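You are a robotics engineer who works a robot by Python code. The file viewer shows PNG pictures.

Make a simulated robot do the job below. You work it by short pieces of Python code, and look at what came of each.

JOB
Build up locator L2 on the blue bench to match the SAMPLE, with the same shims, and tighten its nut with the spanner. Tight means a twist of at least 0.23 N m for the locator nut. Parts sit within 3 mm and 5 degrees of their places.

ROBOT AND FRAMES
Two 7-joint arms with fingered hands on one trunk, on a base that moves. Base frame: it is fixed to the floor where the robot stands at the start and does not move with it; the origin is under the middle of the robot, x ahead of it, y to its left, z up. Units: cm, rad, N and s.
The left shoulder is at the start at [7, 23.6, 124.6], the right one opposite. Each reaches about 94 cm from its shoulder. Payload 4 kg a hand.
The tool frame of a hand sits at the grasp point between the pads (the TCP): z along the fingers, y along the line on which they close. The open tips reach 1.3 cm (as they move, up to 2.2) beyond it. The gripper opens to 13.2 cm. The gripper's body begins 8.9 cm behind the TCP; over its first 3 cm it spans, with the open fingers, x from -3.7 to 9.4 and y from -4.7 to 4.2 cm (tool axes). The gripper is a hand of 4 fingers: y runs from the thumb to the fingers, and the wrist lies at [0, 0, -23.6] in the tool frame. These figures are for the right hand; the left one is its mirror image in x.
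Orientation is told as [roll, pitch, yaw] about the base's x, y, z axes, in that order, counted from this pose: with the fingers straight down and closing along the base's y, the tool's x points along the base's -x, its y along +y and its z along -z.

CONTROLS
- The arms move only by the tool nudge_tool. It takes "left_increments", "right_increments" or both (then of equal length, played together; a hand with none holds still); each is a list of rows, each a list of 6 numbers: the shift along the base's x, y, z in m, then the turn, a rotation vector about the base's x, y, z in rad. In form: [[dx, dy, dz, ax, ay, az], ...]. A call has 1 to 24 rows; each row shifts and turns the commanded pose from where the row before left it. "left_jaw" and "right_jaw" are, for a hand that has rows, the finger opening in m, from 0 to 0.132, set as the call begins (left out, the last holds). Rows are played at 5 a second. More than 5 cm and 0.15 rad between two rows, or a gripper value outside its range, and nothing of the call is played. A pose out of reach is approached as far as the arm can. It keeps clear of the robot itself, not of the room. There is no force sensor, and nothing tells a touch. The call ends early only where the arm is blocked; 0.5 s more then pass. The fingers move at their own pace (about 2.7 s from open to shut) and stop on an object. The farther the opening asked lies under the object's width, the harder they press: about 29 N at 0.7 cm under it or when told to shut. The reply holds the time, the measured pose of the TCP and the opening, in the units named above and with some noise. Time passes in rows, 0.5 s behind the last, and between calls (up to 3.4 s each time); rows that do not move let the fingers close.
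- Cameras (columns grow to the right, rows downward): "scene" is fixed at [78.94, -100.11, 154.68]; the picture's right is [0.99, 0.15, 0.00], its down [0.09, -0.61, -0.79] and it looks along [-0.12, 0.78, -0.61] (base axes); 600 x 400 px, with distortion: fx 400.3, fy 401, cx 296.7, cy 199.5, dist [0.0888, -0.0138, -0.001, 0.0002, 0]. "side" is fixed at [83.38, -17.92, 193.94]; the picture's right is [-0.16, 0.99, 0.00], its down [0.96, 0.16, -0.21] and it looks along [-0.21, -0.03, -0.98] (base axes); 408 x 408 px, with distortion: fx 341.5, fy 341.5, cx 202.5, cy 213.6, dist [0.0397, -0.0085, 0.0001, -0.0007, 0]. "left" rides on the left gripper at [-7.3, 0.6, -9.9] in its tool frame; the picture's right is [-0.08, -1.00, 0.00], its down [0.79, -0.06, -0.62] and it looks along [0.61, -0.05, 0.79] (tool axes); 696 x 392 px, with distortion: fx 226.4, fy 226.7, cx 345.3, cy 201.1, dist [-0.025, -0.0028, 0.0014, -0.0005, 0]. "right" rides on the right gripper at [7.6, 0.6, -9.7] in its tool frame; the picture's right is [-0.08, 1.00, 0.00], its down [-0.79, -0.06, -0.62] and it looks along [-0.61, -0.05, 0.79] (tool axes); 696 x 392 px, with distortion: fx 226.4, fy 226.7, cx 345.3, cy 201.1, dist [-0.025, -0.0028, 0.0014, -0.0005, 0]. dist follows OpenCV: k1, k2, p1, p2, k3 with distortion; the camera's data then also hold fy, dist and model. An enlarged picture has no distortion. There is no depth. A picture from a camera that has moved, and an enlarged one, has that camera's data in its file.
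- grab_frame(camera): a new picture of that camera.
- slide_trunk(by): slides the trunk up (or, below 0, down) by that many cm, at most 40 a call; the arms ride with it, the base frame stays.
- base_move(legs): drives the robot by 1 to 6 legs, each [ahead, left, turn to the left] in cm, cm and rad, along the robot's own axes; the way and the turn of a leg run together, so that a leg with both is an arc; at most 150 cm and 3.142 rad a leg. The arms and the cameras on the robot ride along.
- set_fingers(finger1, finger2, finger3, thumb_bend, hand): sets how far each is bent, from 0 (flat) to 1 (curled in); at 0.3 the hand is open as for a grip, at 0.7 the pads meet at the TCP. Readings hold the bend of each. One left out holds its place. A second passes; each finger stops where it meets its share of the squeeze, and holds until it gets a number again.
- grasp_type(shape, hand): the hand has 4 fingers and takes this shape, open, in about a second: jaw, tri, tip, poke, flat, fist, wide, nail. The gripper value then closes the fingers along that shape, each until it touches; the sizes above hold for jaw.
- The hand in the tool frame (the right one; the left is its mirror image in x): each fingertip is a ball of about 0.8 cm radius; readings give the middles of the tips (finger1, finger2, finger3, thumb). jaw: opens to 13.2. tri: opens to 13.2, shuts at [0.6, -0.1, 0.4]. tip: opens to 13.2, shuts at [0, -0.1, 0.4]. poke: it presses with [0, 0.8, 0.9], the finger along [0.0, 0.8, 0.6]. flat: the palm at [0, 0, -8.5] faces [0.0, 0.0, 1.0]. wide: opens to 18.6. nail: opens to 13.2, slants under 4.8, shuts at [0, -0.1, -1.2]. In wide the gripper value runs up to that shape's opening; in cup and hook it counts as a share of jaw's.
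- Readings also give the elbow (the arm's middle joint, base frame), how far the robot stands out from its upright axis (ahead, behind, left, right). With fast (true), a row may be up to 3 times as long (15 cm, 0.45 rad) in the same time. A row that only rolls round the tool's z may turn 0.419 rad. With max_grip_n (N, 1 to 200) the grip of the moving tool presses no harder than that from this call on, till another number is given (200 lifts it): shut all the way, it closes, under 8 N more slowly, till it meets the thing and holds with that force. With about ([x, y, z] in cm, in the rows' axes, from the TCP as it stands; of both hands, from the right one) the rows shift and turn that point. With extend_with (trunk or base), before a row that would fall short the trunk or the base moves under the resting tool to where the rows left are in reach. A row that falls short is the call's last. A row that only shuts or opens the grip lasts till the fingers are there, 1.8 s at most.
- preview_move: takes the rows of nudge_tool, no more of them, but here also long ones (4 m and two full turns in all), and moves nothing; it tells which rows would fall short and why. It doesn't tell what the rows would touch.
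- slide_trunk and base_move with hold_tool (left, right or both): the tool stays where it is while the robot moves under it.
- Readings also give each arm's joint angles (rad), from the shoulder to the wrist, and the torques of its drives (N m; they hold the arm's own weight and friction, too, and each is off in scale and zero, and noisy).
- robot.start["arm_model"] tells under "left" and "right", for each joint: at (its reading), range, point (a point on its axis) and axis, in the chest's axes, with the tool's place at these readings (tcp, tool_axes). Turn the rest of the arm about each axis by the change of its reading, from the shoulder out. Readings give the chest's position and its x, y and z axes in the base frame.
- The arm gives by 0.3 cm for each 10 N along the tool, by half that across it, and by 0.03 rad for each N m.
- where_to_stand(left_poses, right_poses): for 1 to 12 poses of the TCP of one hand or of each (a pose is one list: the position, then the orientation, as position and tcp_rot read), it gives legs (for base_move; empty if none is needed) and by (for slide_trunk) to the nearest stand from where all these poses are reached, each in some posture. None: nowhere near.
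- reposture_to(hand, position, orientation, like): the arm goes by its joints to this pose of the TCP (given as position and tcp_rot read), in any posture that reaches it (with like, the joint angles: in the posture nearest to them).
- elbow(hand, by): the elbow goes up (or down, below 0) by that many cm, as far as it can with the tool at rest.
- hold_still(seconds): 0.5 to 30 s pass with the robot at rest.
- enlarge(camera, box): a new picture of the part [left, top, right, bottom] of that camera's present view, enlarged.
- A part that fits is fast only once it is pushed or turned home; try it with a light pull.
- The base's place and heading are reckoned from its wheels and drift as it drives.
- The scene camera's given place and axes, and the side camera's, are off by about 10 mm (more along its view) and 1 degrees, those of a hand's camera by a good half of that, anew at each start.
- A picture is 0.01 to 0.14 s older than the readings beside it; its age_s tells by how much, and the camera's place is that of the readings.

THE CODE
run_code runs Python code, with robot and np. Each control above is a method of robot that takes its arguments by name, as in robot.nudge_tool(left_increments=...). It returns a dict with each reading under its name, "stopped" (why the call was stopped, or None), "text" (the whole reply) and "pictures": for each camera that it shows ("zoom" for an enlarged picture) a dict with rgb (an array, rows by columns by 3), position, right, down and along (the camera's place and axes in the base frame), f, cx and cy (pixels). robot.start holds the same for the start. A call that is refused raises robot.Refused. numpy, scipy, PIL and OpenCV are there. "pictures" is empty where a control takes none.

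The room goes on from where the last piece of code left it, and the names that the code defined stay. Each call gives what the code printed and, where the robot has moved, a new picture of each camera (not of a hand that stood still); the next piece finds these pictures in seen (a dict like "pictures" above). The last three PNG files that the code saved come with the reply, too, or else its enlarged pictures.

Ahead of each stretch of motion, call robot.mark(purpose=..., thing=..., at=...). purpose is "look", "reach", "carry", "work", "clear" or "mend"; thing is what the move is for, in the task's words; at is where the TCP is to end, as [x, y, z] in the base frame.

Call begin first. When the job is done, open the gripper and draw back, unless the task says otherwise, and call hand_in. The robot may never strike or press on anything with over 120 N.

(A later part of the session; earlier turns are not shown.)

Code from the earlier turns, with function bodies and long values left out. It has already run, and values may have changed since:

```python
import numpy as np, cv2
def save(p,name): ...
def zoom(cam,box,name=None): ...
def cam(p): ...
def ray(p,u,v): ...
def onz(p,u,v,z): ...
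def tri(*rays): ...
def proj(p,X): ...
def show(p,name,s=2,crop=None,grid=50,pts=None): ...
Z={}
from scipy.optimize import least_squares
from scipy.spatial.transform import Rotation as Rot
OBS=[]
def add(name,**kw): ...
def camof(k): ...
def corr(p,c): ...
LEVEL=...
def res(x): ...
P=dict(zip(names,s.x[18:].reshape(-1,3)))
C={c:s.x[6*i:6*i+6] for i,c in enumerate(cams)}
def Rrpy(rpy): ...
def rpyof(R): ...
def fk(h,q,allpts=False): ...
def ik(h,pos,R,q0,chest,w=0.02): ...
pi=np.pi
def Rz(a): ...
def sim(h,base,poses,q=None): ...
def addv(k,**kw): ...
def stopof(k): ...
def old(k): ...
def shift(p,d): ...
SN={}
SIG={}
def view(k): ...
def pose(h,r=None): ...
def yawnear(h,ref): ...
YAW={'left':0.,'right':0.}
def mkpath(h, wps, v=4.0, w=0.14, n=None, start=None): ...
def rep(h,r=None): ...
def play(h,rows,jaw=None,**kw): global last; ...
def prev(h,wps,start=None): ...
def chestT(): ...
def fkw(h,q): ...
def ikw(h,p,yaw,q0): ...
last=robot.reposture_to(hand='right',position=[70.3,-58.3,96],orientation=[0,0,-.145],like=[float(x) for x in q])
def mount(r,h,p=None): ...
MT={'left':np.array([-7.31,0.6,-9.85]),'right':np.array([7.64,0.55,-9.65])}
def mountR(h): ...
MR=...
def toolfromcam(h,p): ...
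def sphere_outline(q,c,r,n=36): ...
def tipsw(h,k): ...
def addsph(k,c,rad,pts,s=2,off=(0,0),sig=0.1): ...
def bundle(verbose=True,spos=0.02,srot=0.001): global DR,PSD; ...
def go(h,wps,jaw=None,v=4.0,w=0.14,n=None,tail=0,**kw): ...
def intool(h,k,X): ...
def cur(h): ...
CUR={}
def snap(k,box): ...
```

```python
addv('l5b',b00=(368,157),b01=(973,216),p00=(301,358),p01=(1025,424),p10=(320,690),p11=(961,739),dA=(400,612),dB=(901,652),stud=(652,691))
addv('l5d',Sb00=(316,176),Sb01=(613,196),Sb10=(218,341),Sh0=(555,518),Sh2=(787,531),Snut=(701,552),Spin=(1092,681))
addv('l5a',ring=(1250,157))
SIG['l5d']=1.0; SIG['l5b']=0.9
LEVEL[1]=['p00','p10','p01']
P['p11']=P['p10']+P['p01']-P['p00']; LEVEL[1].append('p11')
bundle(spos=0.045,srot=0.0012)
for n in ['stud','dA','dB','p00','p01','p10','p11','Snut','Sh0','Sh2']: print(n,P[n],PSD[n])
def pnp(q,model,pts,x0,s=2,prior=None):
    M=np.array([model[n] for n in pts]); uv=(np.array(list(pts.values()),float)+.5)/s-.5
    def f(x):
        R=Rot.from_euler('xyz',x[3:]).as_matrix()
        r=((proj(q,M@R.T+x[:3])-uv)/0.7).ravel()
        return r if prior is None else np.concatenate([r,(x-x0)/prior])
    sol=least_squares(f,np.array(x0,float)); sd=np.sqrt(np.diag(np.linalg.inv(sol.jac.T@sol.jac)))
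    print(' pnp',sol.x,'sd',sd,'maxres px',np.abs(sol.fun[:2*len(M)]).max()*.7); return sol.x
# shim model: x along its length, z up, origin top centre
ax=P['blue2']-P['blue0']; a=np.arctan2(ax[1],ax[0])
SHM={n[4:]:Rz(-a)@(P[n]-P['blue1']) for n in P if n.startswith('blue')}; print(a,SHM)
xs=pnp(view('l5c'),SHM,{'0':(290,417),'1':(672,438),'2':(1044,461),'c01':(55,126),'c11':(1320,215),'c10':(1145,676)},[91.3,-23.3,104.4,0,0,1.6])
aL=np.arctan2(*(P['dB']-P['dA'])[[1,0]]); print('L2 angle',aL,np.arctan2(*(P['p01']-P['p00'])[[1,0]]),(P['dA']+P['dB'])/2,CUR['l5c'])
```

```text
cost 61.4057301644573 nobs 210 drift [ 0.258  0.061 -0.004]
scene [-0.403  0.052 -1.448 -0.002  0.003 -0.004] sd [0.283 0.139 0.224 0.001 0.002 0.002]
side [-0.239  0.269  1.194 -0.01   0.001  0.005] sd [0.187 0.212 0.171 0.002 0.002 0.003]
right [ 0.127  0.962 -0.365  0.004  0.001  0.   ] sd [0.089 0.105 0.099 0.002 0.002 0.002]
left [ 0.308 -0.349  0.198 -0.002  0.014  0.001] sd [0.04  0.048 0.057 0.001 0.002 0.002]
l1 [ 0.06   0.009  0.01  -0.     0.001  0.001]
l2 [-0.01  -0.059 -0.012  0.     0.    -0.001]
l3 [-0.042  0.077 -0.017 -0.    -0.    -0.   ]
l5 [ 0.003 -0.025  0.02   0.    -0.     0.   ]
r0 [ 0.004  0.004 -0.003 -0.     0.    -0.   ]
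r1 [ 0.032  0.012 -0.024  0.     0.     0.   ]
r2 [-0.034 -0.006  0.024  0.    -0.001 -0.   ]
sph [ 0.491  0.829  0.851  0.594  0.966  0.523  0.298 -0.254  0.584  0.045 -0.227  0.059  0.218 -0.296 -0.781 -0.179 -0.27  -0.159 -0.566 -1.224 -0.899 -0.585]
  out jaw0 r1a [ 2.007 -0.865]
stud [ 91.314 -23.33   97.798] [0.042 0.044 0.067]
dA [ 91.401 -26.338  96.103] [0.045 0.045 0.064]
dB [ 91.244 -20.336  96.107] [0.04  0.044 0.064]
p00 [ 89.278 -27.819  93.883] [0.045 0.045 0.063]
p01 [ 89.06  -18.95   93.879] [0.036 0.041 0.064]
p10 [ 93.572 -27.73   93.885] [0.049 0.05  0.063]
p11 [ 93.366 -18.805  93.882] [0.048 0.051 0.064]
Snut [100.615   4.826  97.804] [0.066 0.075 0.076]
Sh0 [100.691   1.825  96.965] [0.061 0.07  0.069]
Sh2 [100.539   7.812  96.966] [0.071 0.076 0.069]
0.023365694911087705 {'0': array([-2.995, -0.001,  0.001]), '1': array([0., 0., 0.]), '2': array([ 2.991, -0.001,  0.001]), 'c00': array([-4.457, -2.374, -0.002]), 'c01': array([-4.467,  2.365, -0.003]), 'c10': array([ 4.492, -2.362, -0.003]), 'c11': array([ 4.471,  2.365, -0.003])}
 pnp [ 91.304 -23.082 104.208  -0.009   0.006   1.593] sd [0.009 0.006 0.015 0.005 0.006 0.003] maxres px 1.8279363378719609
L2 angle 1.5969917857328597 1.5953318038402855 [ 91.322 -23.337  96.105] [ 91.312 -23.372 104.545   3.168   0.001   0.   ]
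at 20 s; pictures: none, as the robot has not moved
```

```python
def rel(h,d,n=None,v=2.0,jaw=None,tail=0,w=0.14,**kw):
    # d: list of waypoints relative to the commanded pose: [dx,dy,dz,dyaw,droll,dpitch]
    c=cur(h); c0=c.copy(); c0[4:]=0
    wps=[c0+np.array(list(x)+[0]*(6-len(x))) for x in d]
    rows,G=mkpath(h,wps,v,w,n,start=c0)
    play(h,rows+[[0.]*6]*tail,jaw,**kw); YAW[h]=G[-1][3]; rep(h); print(' pose',cur(h))
rel('left',[[0.015,-0.253,-3.0,0.0035],[0.015,-0.253,-5.45,0.0035]])
snap('l6b',[235,55,455,200]); snap('l6c',[245,135,445,248])
show(Z['l6b'],'a.png',2); show(Z['l6c'],'b.png',2)
Z['sc6']=zoom('scene',[360,180,435,230]); show(Z['sc6'],'c.png',2)
```

```text
t 21.3 stop None left [91.39, -23.54, 99.27] [0.0, -0.003, -3.108] w 8.23 
 q [2.011, 0.058, -2.051, 1.442, -1.176, 0.489, 1.422] tq [20.51, 4.7, 7.31, -3.87, 0.11, -0.14, -0.11] 
 tips [[-2.3, 4.94, 0.49], [0.0, 4.95, 0.52], [2.3, 4.91, 0.47], [0.07, -5.41, 0.37]] bend [0.45, 0.45, 0.45, 0.44] chest [35.91, -22.66, 124.46]
 pose [ 91.36  -23.558  99.224   3.175   0.     -0.002]
at 21 s; pictures: scene, left, side, a.png, b.png, c.png
```

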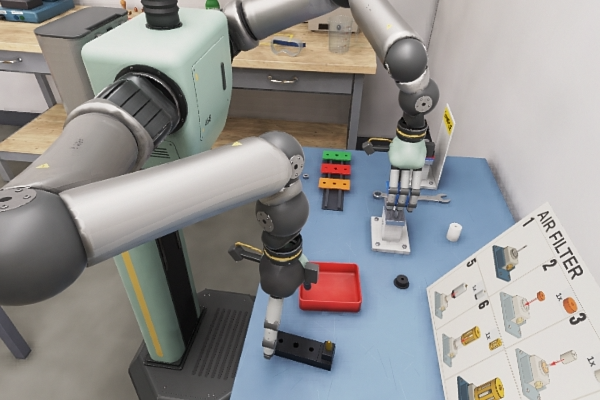

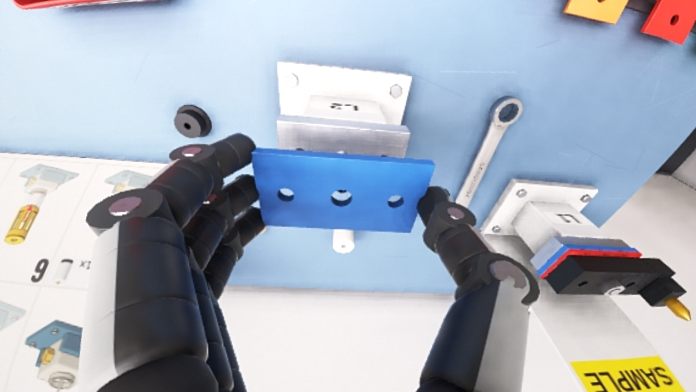

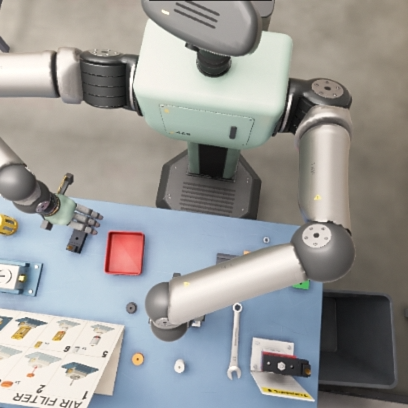

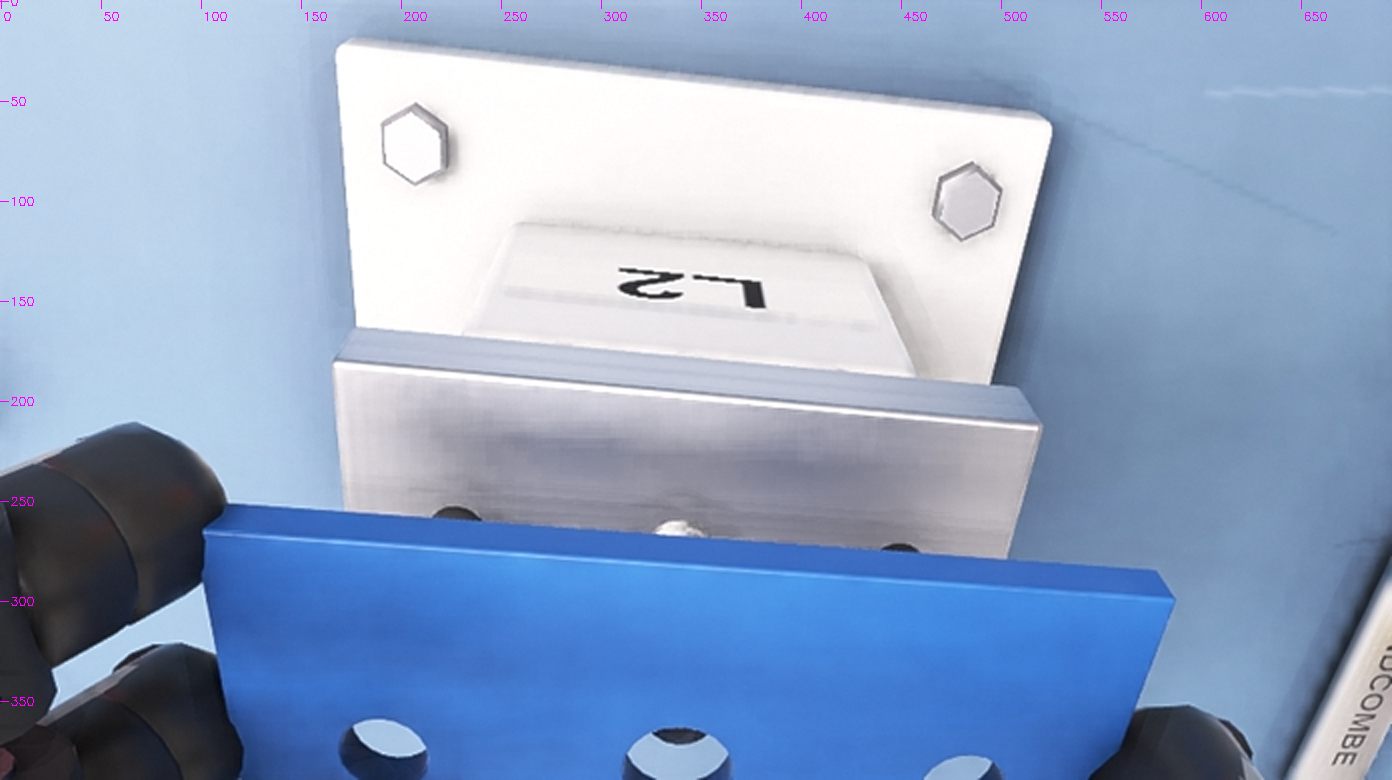

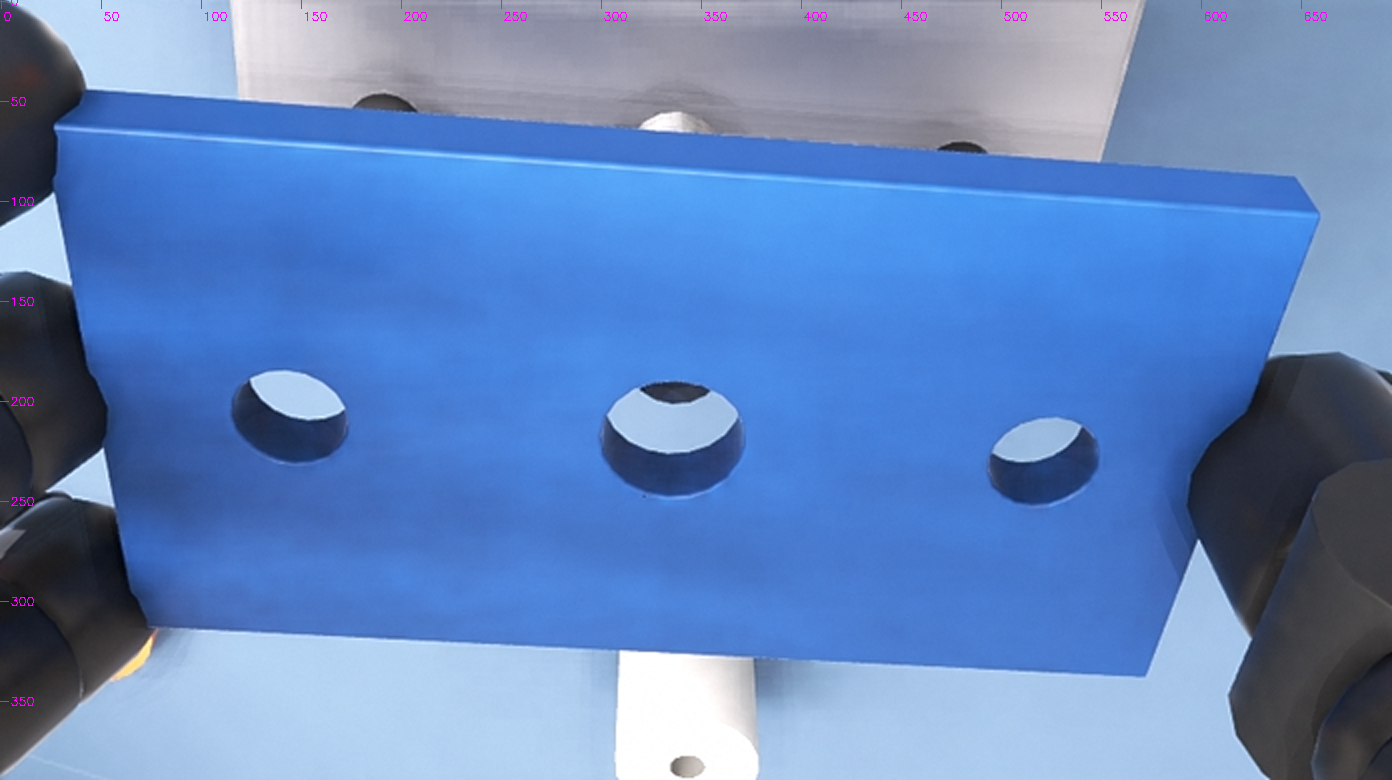

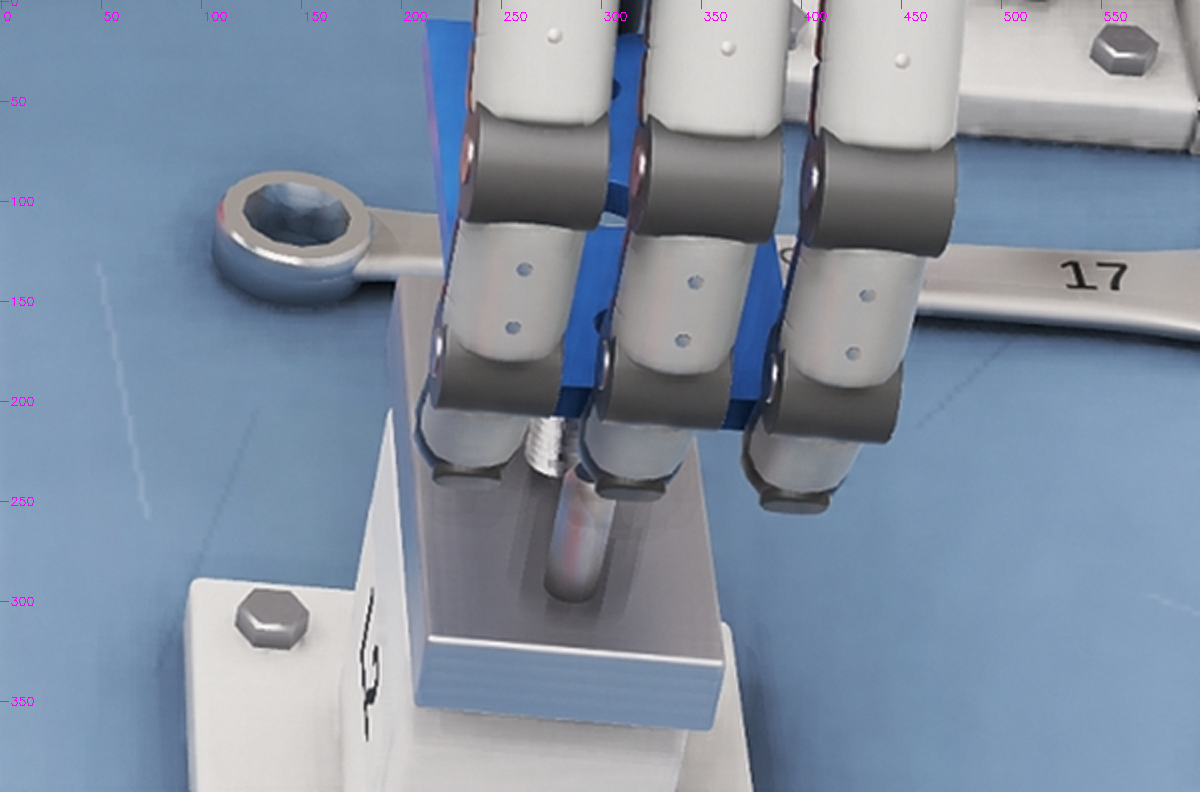

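```python
def localize(st,spos=0.06,srot=0.0015):
    ob=[o for o in OBS if stopof(o[1])==st]; h='left' if st[0]=='l' else 'right'
    def f(x):
        Q={k:corr(Z[k],C[h]+x) for k in {o[1] for o in ob}}
        return np.concatenate([(proj(Q[k],P[n])[0]-[u,v])/SIG.get(k,.8) for n,k,u,v in ob]+[x[:3]/spos,x[3:]/srot])
    s=least_squares(f,np.zeros(6)); SN[st]=s.x; print(' loc',st,s.x,'res',s.fun[:-6])
addv('l6b',b00=(414,146),b01=(967,204),p00=(334,363),p01=(1041,426))
localize('l6')
xs=pnp(view('l6c'),SHM,{'0':(290,417),'1':(672,438),'2':(1044,461),'c01':(55,126),'c11':(1320,215),'c10':(1145,676)},[91.3,-23.3,99,0,0,1.6])
L2c=(P['dA']+P['dB']+P['stud'])/3; print(L2c[:2]-xs[:2],aL-xs[5])
def circle(c,r,n=24,R=np.eye(3)):
    th=np.linspace(0,2*pi,n,endpoint=False); return np.array(c)+r*np.stack([np.cos(th),np.sin(th),0*th],1)@R.T
q=view('l6c')
pts=np.vstack([proj(q,circle(P['stud'],.42)),proj(q,circle([*P['dA'][:2],93.88],.4)),proj(q,circle([*P['dB'][:2],93.88],.4)),proj(q,circle([*P['stud'][:2],93.88],.5))])
show(Z['l6c'],'a.png',2,pts=pts)
```

```text
loc l6 [-0.063 -0.074  0.035 -0.    -0.    -0.   ] res [-0.647  0.923  0.783  0.232  0.458 -0.686 -0.924 -0.59 ]
 pnp [ 91.331 -23.337  98.848  -0.007   0.006   1.6  ] sd [0.009 0.006 0.015 0.005 0.006 0.003] maxres px 1.8279357799838751
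[-0.011  0.002] -0.00346176072392379
at 21 s; pictures: a.png
```

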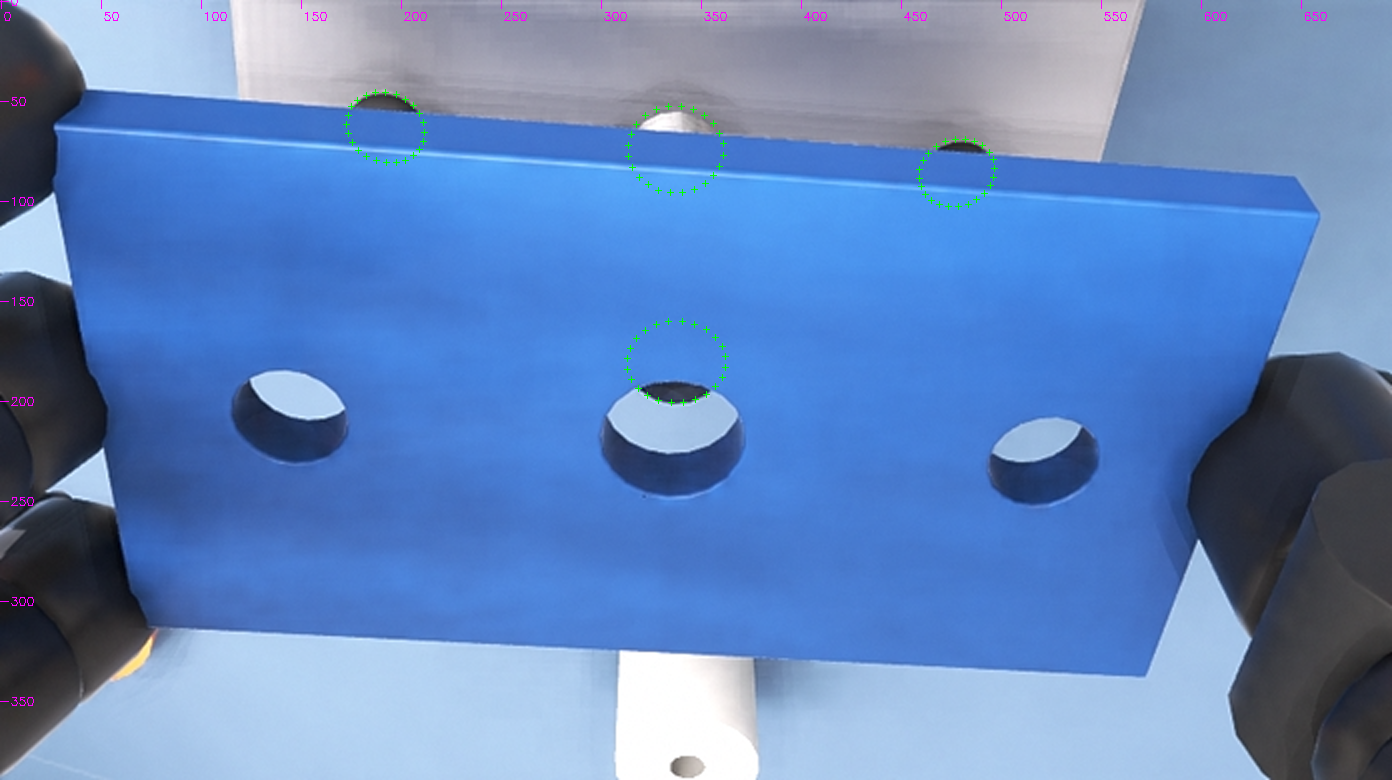

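```python
rel('left',[[-0.01,0,-4.32,-0.003]],v=0.7)
snap('l7b',[200,60,490,250]); show(Z['l7b'],'a.png',2)
Z['sc7']=zoom('scene',[360,180,435,230]); show(Z['sc7'],'c.png',2)
```

```text
t 23.3 stop None left [91.35, -23.49, 94.86] [0.0, -0.001, -3.108] w 8.21 
 q [1.936, 0.047, -2.086, 1.436, -1.121, 0.422, 1.436] tq [19.45, 3.2, 6.9, -4.72, 0.28, -0.34, -0.24] 
 tips [[-2.3, 4.94, 0.49], [0.0, 4.95, 0.52], [2.3, 4.91, 0.47], [0.07, -5.41, 0.37]] bend [0.45, 0.45, 0.45, 0.44] chest [35.84, -22.5, 124.53]
 pose [ 91.357 -23.57   94.774   3.174   0.002  -0.001]
at 23 s; pictures: scene, left, side, a.png, c.png
```

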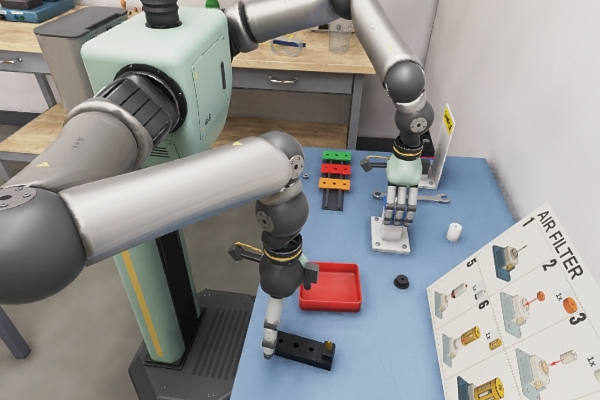

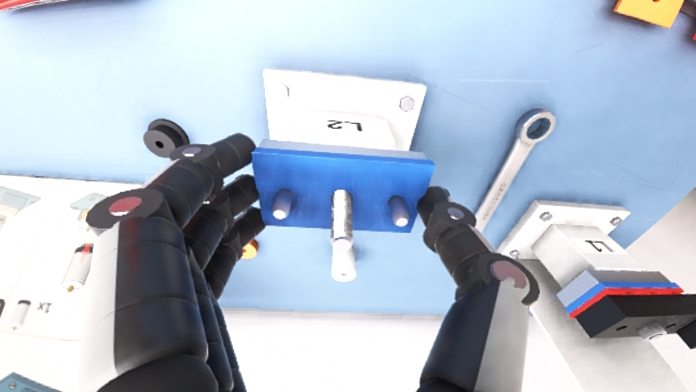

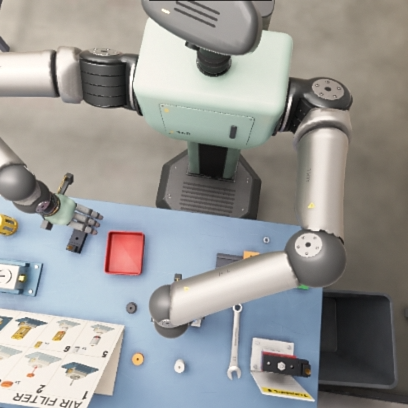

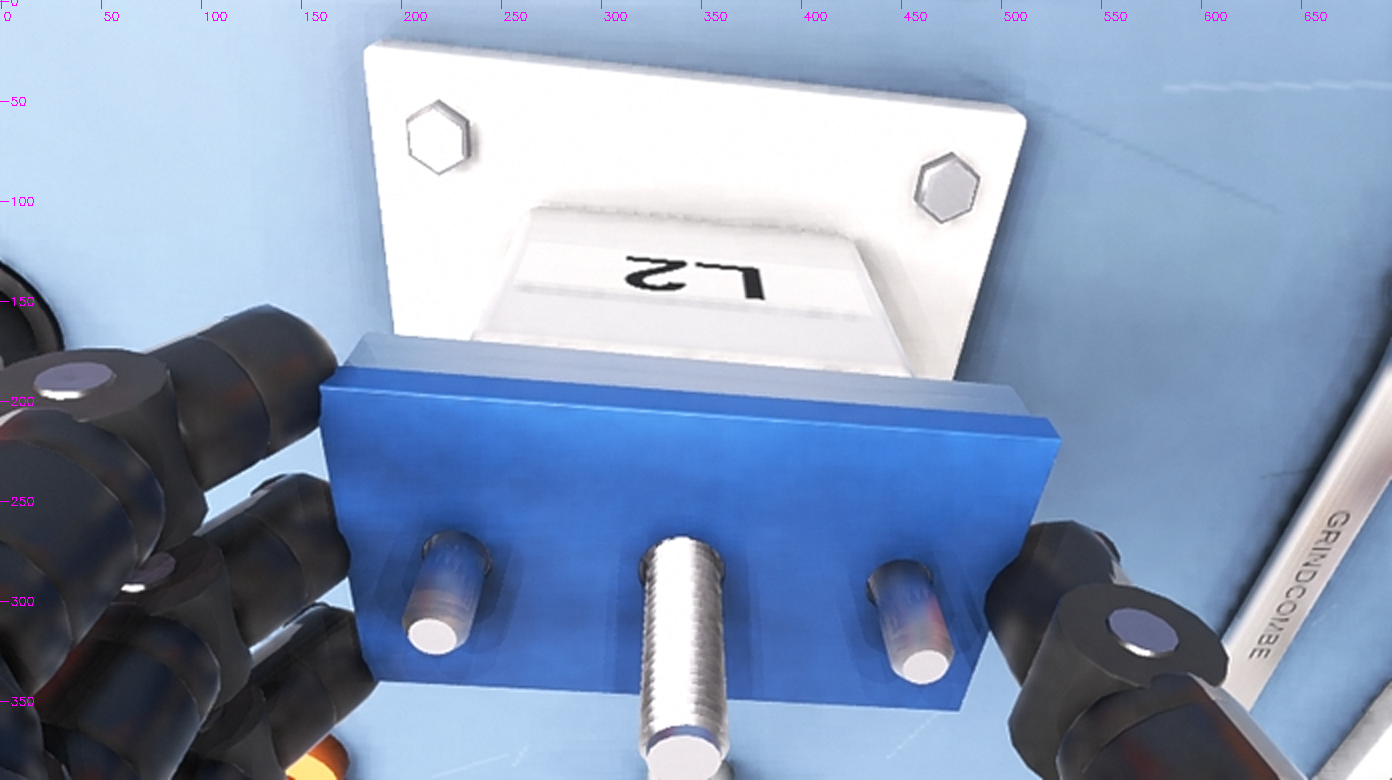

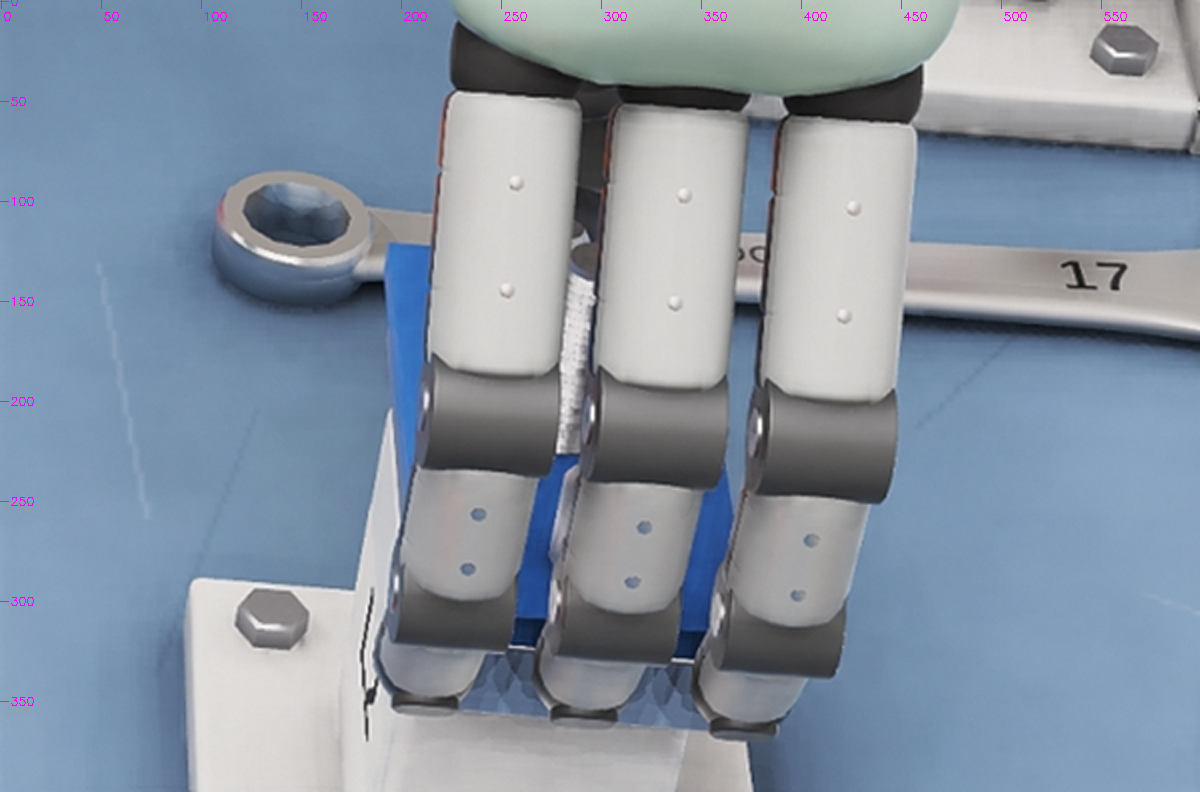

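```python
robot.mark(purpose='clear',thing='blue shim',at=[91.3,-23.4,101])
play('left',[[0.]*6]*2,jaw=10.8)
robot.mark(purpose='reach',thing='red shim',at=[75.75,3.1,87.0])
ar=np.arctan2(*(P['red2']-P['red0'])[[1,0]]); print(P['red1'],ar)
c=cur('left'); rx,ry=P['red1'][:2]
go('left',[[c[0],c[1],100.3,c[3]],[85,-13,102,2.6],[rx,ry,93,pi/2+ar],[rx,ry,87.02,pi/2+ar]],v=3.6)
snap('l8a',[190,120,510,300]); show(Z['l8a'],'a.png',2)
Z['sc8']=zoom('scene',[360,180,435,230]); show(Z['sc8'],'c.png',2)
```

```text
[75.704  3.16  86.743] 0.022194562358108096
t 29.2 stop None left [75.74, 3.27, 87.22] [0.003, 0.002, 1.587] w 10.91 
 q [1.881, 0.925, -2.189, 2.227, -1.166, -0.07, -0.316] tq [13.32, -0.42, 6.88, 0.07, 0.18, -0.07, -0.1] 
 tips [[-2.34, 6.2, 0.54], [0.01, 6.15, 0.57], [2.3, 6.22, 0.58], [-0.01, -6.49, 0.39]] bend [0.37, 0.37, 0.37, 0.37] chest [35.69, -22.48, 124.62]
 cam pose [75.747  3.238 87.195  1.586  0.003  0.001] err [ 0.043  0.078  0.175 -0.007  0.003  0.001]
at 29 s; pictures: scene, left, side, a.png, c.png
```

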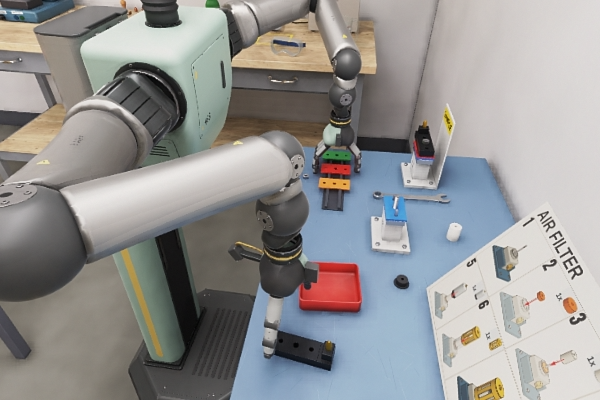

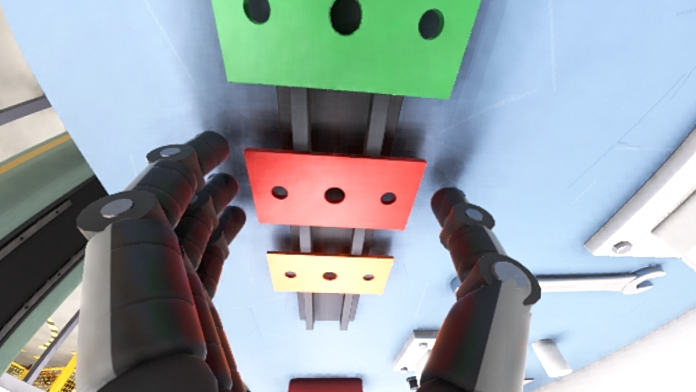

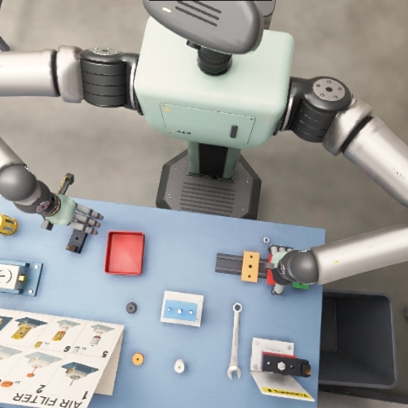

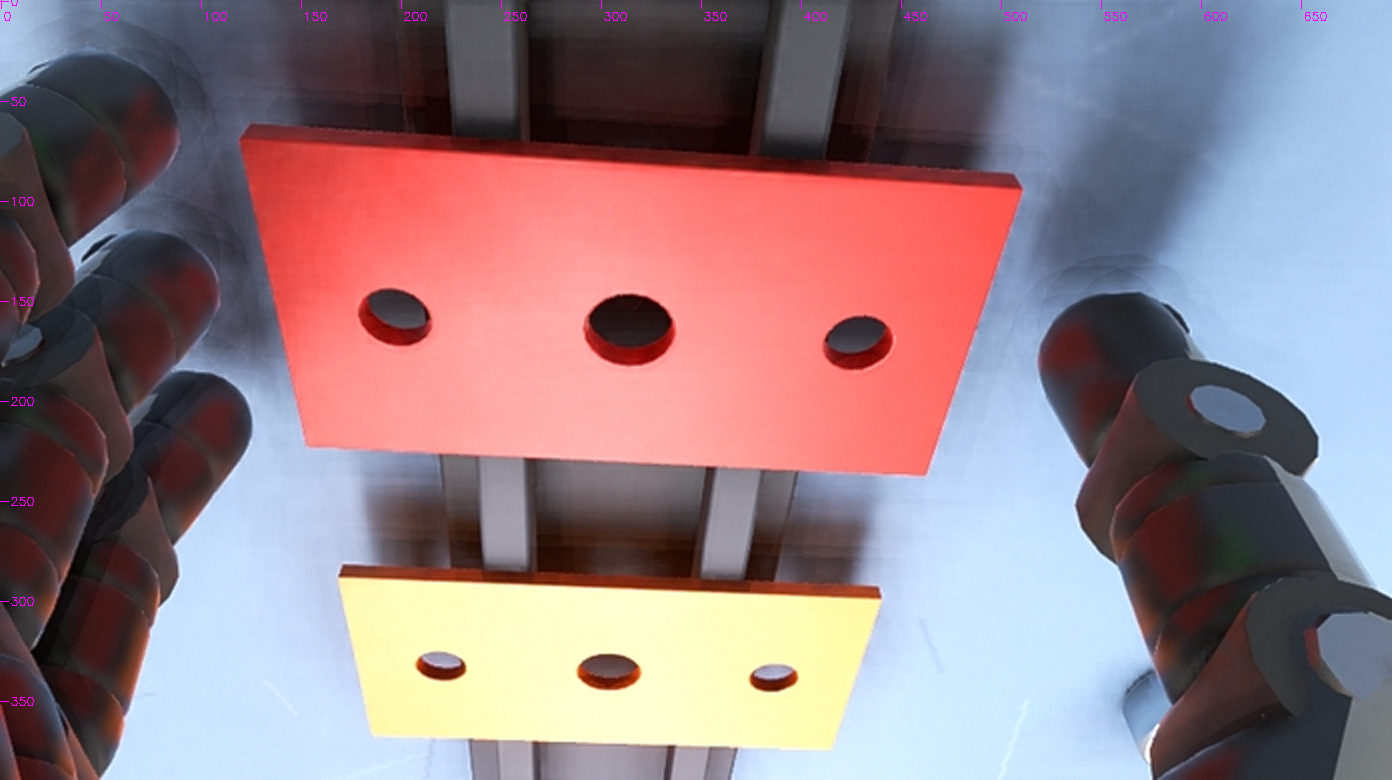

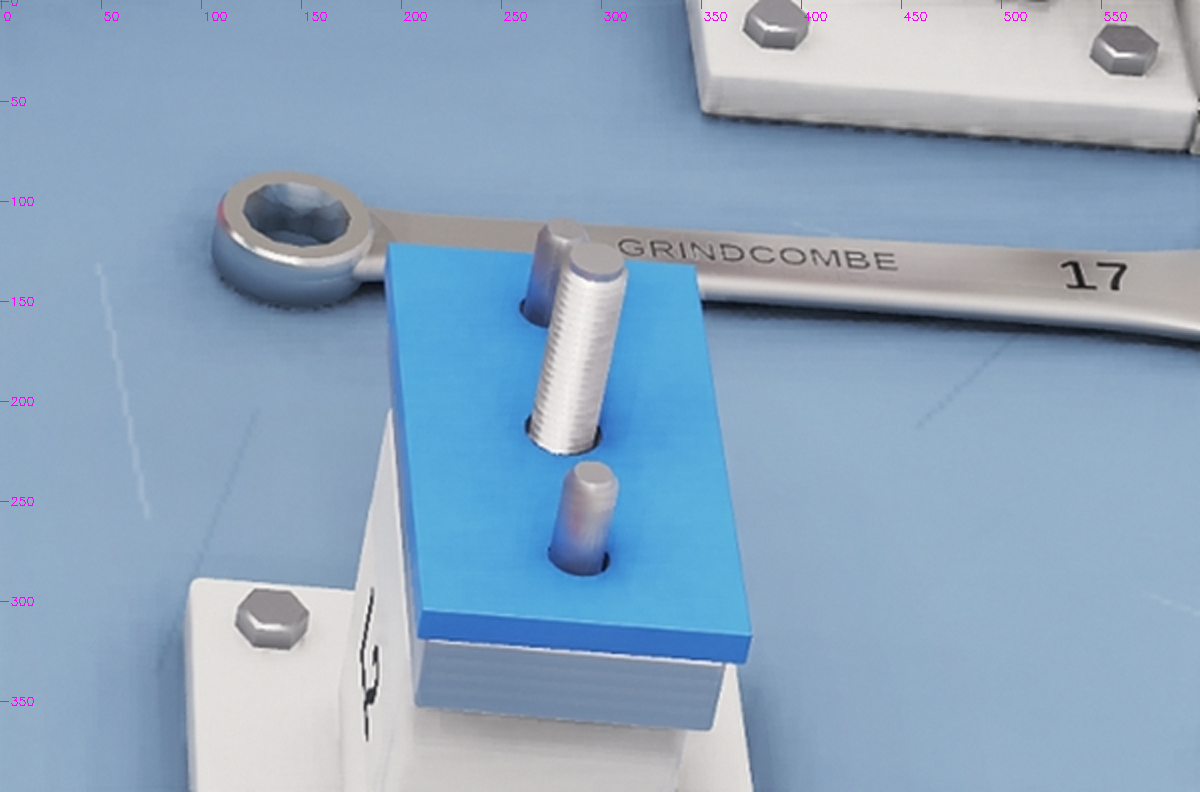

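```python
addv('l8a',red0=(395,317),red1=(629,329),red2=(858,342),redc01=(240,138),redc11=(1023,190),redc00=(307,445),redc10=(927,474),yel0=(441,665),yel1=(609,671),yel2=(774,677))
addv('l7b',b00=(437,139),b01=(948,190),dA=(432,635),dB=(925,666))
snap('l8b',[200,0,520,120])
bundle(spos=0.05,srot=0.0012)
def toolof(k):
    # true tool pose of a stop, from the fitted camera
    h='left' if k[0]=='l' else 'right'
    q=view(k); Rq=np.stack([q['right'],q['down'],q['along']],1)
    Rc=Rq@Rot.from_rotvec(C[h][3:]).as_matrix().T; R=Rc@MR[h].T
    return q['position']-Rc@C[h][:3]-R@MT[h],R
def intool(k,X):
    T,R=toolof(k); return (np.array(X)-T)@R
for n in ['red0','red1','red2']: print(n,P[n],intool('l8a',P[n]))
for n in ['blue0','blue1','blue2']: print(n,P[n],intool('l3a',P[n]))
```

```text
cost 66.57252068815316 nobs 228 drift [ 0.198  0.02  -0.003]
scene [-0.225  0.005 -1.515 -0.002  0.002 -0.005] sd [0.243 0.134 0.201 0.001 0.002 0.002]
side [-0.192  0.302  1.116 -0.01   0.     0.003] sd [0.181 0.208 0.149 0.002 0.001 0.003]
right [ 0.11   1.021 -0.344  0.004  0.002 -0.001] sd [0.086 0.097 0.09  0.002 0.002 0.002]
left [ 0.282 -0.349  0.2   -0.002  0.015 -0.   ] sd [0.038 0.044 0.052 0.001 0.002 0.001]
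l1 [ 0.062  0.013 -0.009  0.     0.001  0.001]
l2 [-0.014 -0.077 -0.024  0.001  0.    -0.001]
l3 [-0.045  0.057 -0.024 -0.    -0.    -0.001]
l5 [ 0.038 -0.012  0.019  0.    -0.     0.   ]
l6 [-0.032 -0.056  0.024  0.    -0.    -0.   ]
l7 [-0.012  0.009  0.004 -0.     0.     0.   ]
l8 [ 0.015  0.049  0.011 -0.001  0.     0.   ]
r0 [ 0.004  0.003 -0.003 -0.     0.    -0.   ]
r1 [ 0.041  0.019 -0.03   0.     0.     0.   ]
r2 [-0.043 -0.009  0.031  0.    -0.    -0.   ]
sph [ 0.413  0.659  0.663  0.447  1.034  0.477  0.166 -0.409  0.653  0.023 -0.33  -0.06   0.411 -0.117 -0.717 -0.271 -0.448 -0.247 -0.495 -1.125 -0.896 -0.673]
  out jaw0 r1a [ 2.011 -0.872]
red0 [72.655  3.101 86.727] [0.041 3.112 0.503]
red1 [75.651  3.185 86.726] [0.001 0.116 0.495]
red2 [78.651  3.256 86.725] [-0.026 -2.886  0.487]
blue0 [ 73.061 -12.487  86.933] [0.108 3.043 0.195]
blue1 [ 76.057 -12.411  86.933] [0.095 0.046 0.208]
blue2 [ 79.05  -12.336  86.934] [ 0.083 -2.948  0.218]
at 29 s; pictures: 100_zoom.png
```

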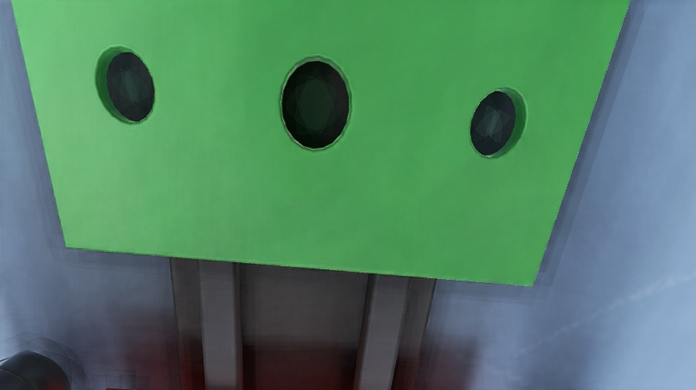

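```python
play('left',[[-0.003,0,-0.0023,0,0,0.011]]+[[0.]*6]*4,jaw=8.0,max_grip_n=14); rep('left'); print(cur('left'))
snap('l9c',[245,135,445,248]); show(Z['l9c'],'a.png',2)
```

```text
t 30.6 stop None left [75.62, 3.13, 86.83] [0.004, 0.0, 1.593] w 8.36 
 q [1.874, 0.927, -2.19, 2.229, -1.162, -0.077, -0.307] tq [12.37, -1.58, 6.05, 0.21, 0.17, -0.24, -0.18] 
 tips [[-2.31, 4.84, 0.46], [0.05, 4.77, 0.51], [2.29, 4.74, 0.45], [-0.01, -5.31, 0.33]] bend [0.45, 0.45, 0.46, 0.44] chest [35.7, -22.46, 124.62]
[75.531  3.122 86.864  1.593  0.004 -0.   ]
at 31 s; pictures: scene, left, side, a.png
```

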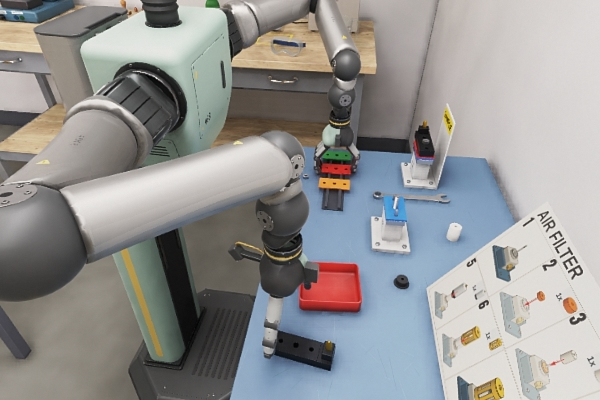

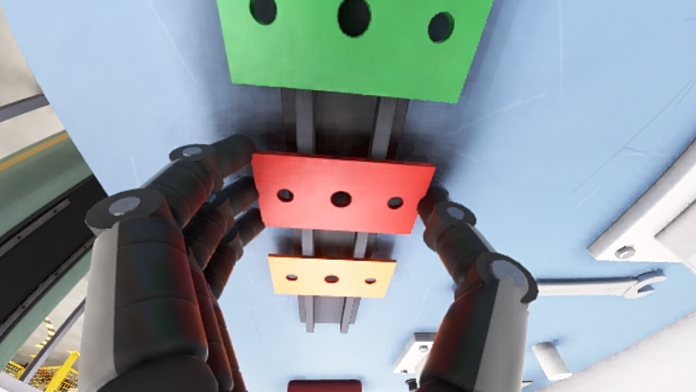

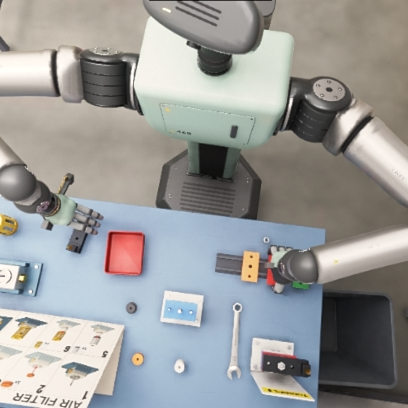

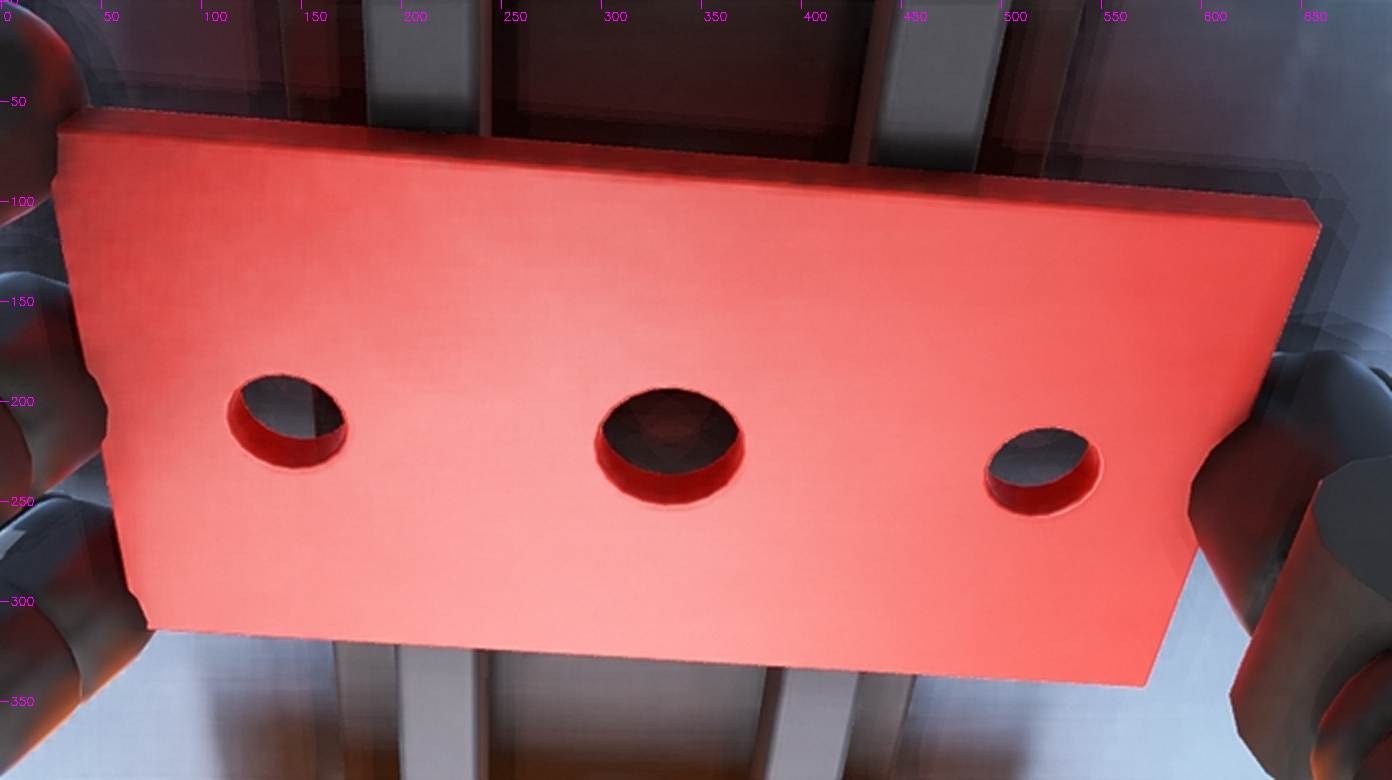

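```python
robot.mark(purpose='carry',thing='red shim',at=[91.35,-23.57,95.0])
c=cur('left')
go('left',[[c[0],c[1],91,c[3]],[82,-8,101,2.3],[91.0,-23.0,102,3.16],[91.35,-23.57,100.3,3.176],[91.35,-23.57,99.0,3.176]],v=3.5)
snap('l10b',[235,55,455,200]); snap('l10c',[245,135,445,248])
show(Z['l10b'],'a.png',2); show(Z['l10c'],'b.png',2)
```

```text
t 34.3 stop None left [91.19, -23.77, 98.86] [-0.005, 0.003, -3.1] w 8.24 
 q [1.969, 0.065, -1.995, 1.428, -1.237, 0.443, 1.405] tq [20.75, 4.3, 6.73, -3.62, 0.04, -0.02, -0.2] 
 tips [[-2.36, 4.86, 0.43], [0.05, 4.77, 0.51], [2.29, 4.74, 0.45], [0.03, -5.49, 0.42]] bend [0.46, 0.46, 0.46, 0.44] chest [35.98, -22.54, 124.39]
 cam pose [ 91.185 -23.76   98.842   3.183  -0.004   0.002] err [-0.165 -0.19  -0.158  0.007 -0.004  0.002]
at 34 s; pictures: scene, left, side, a.png, b.png
```

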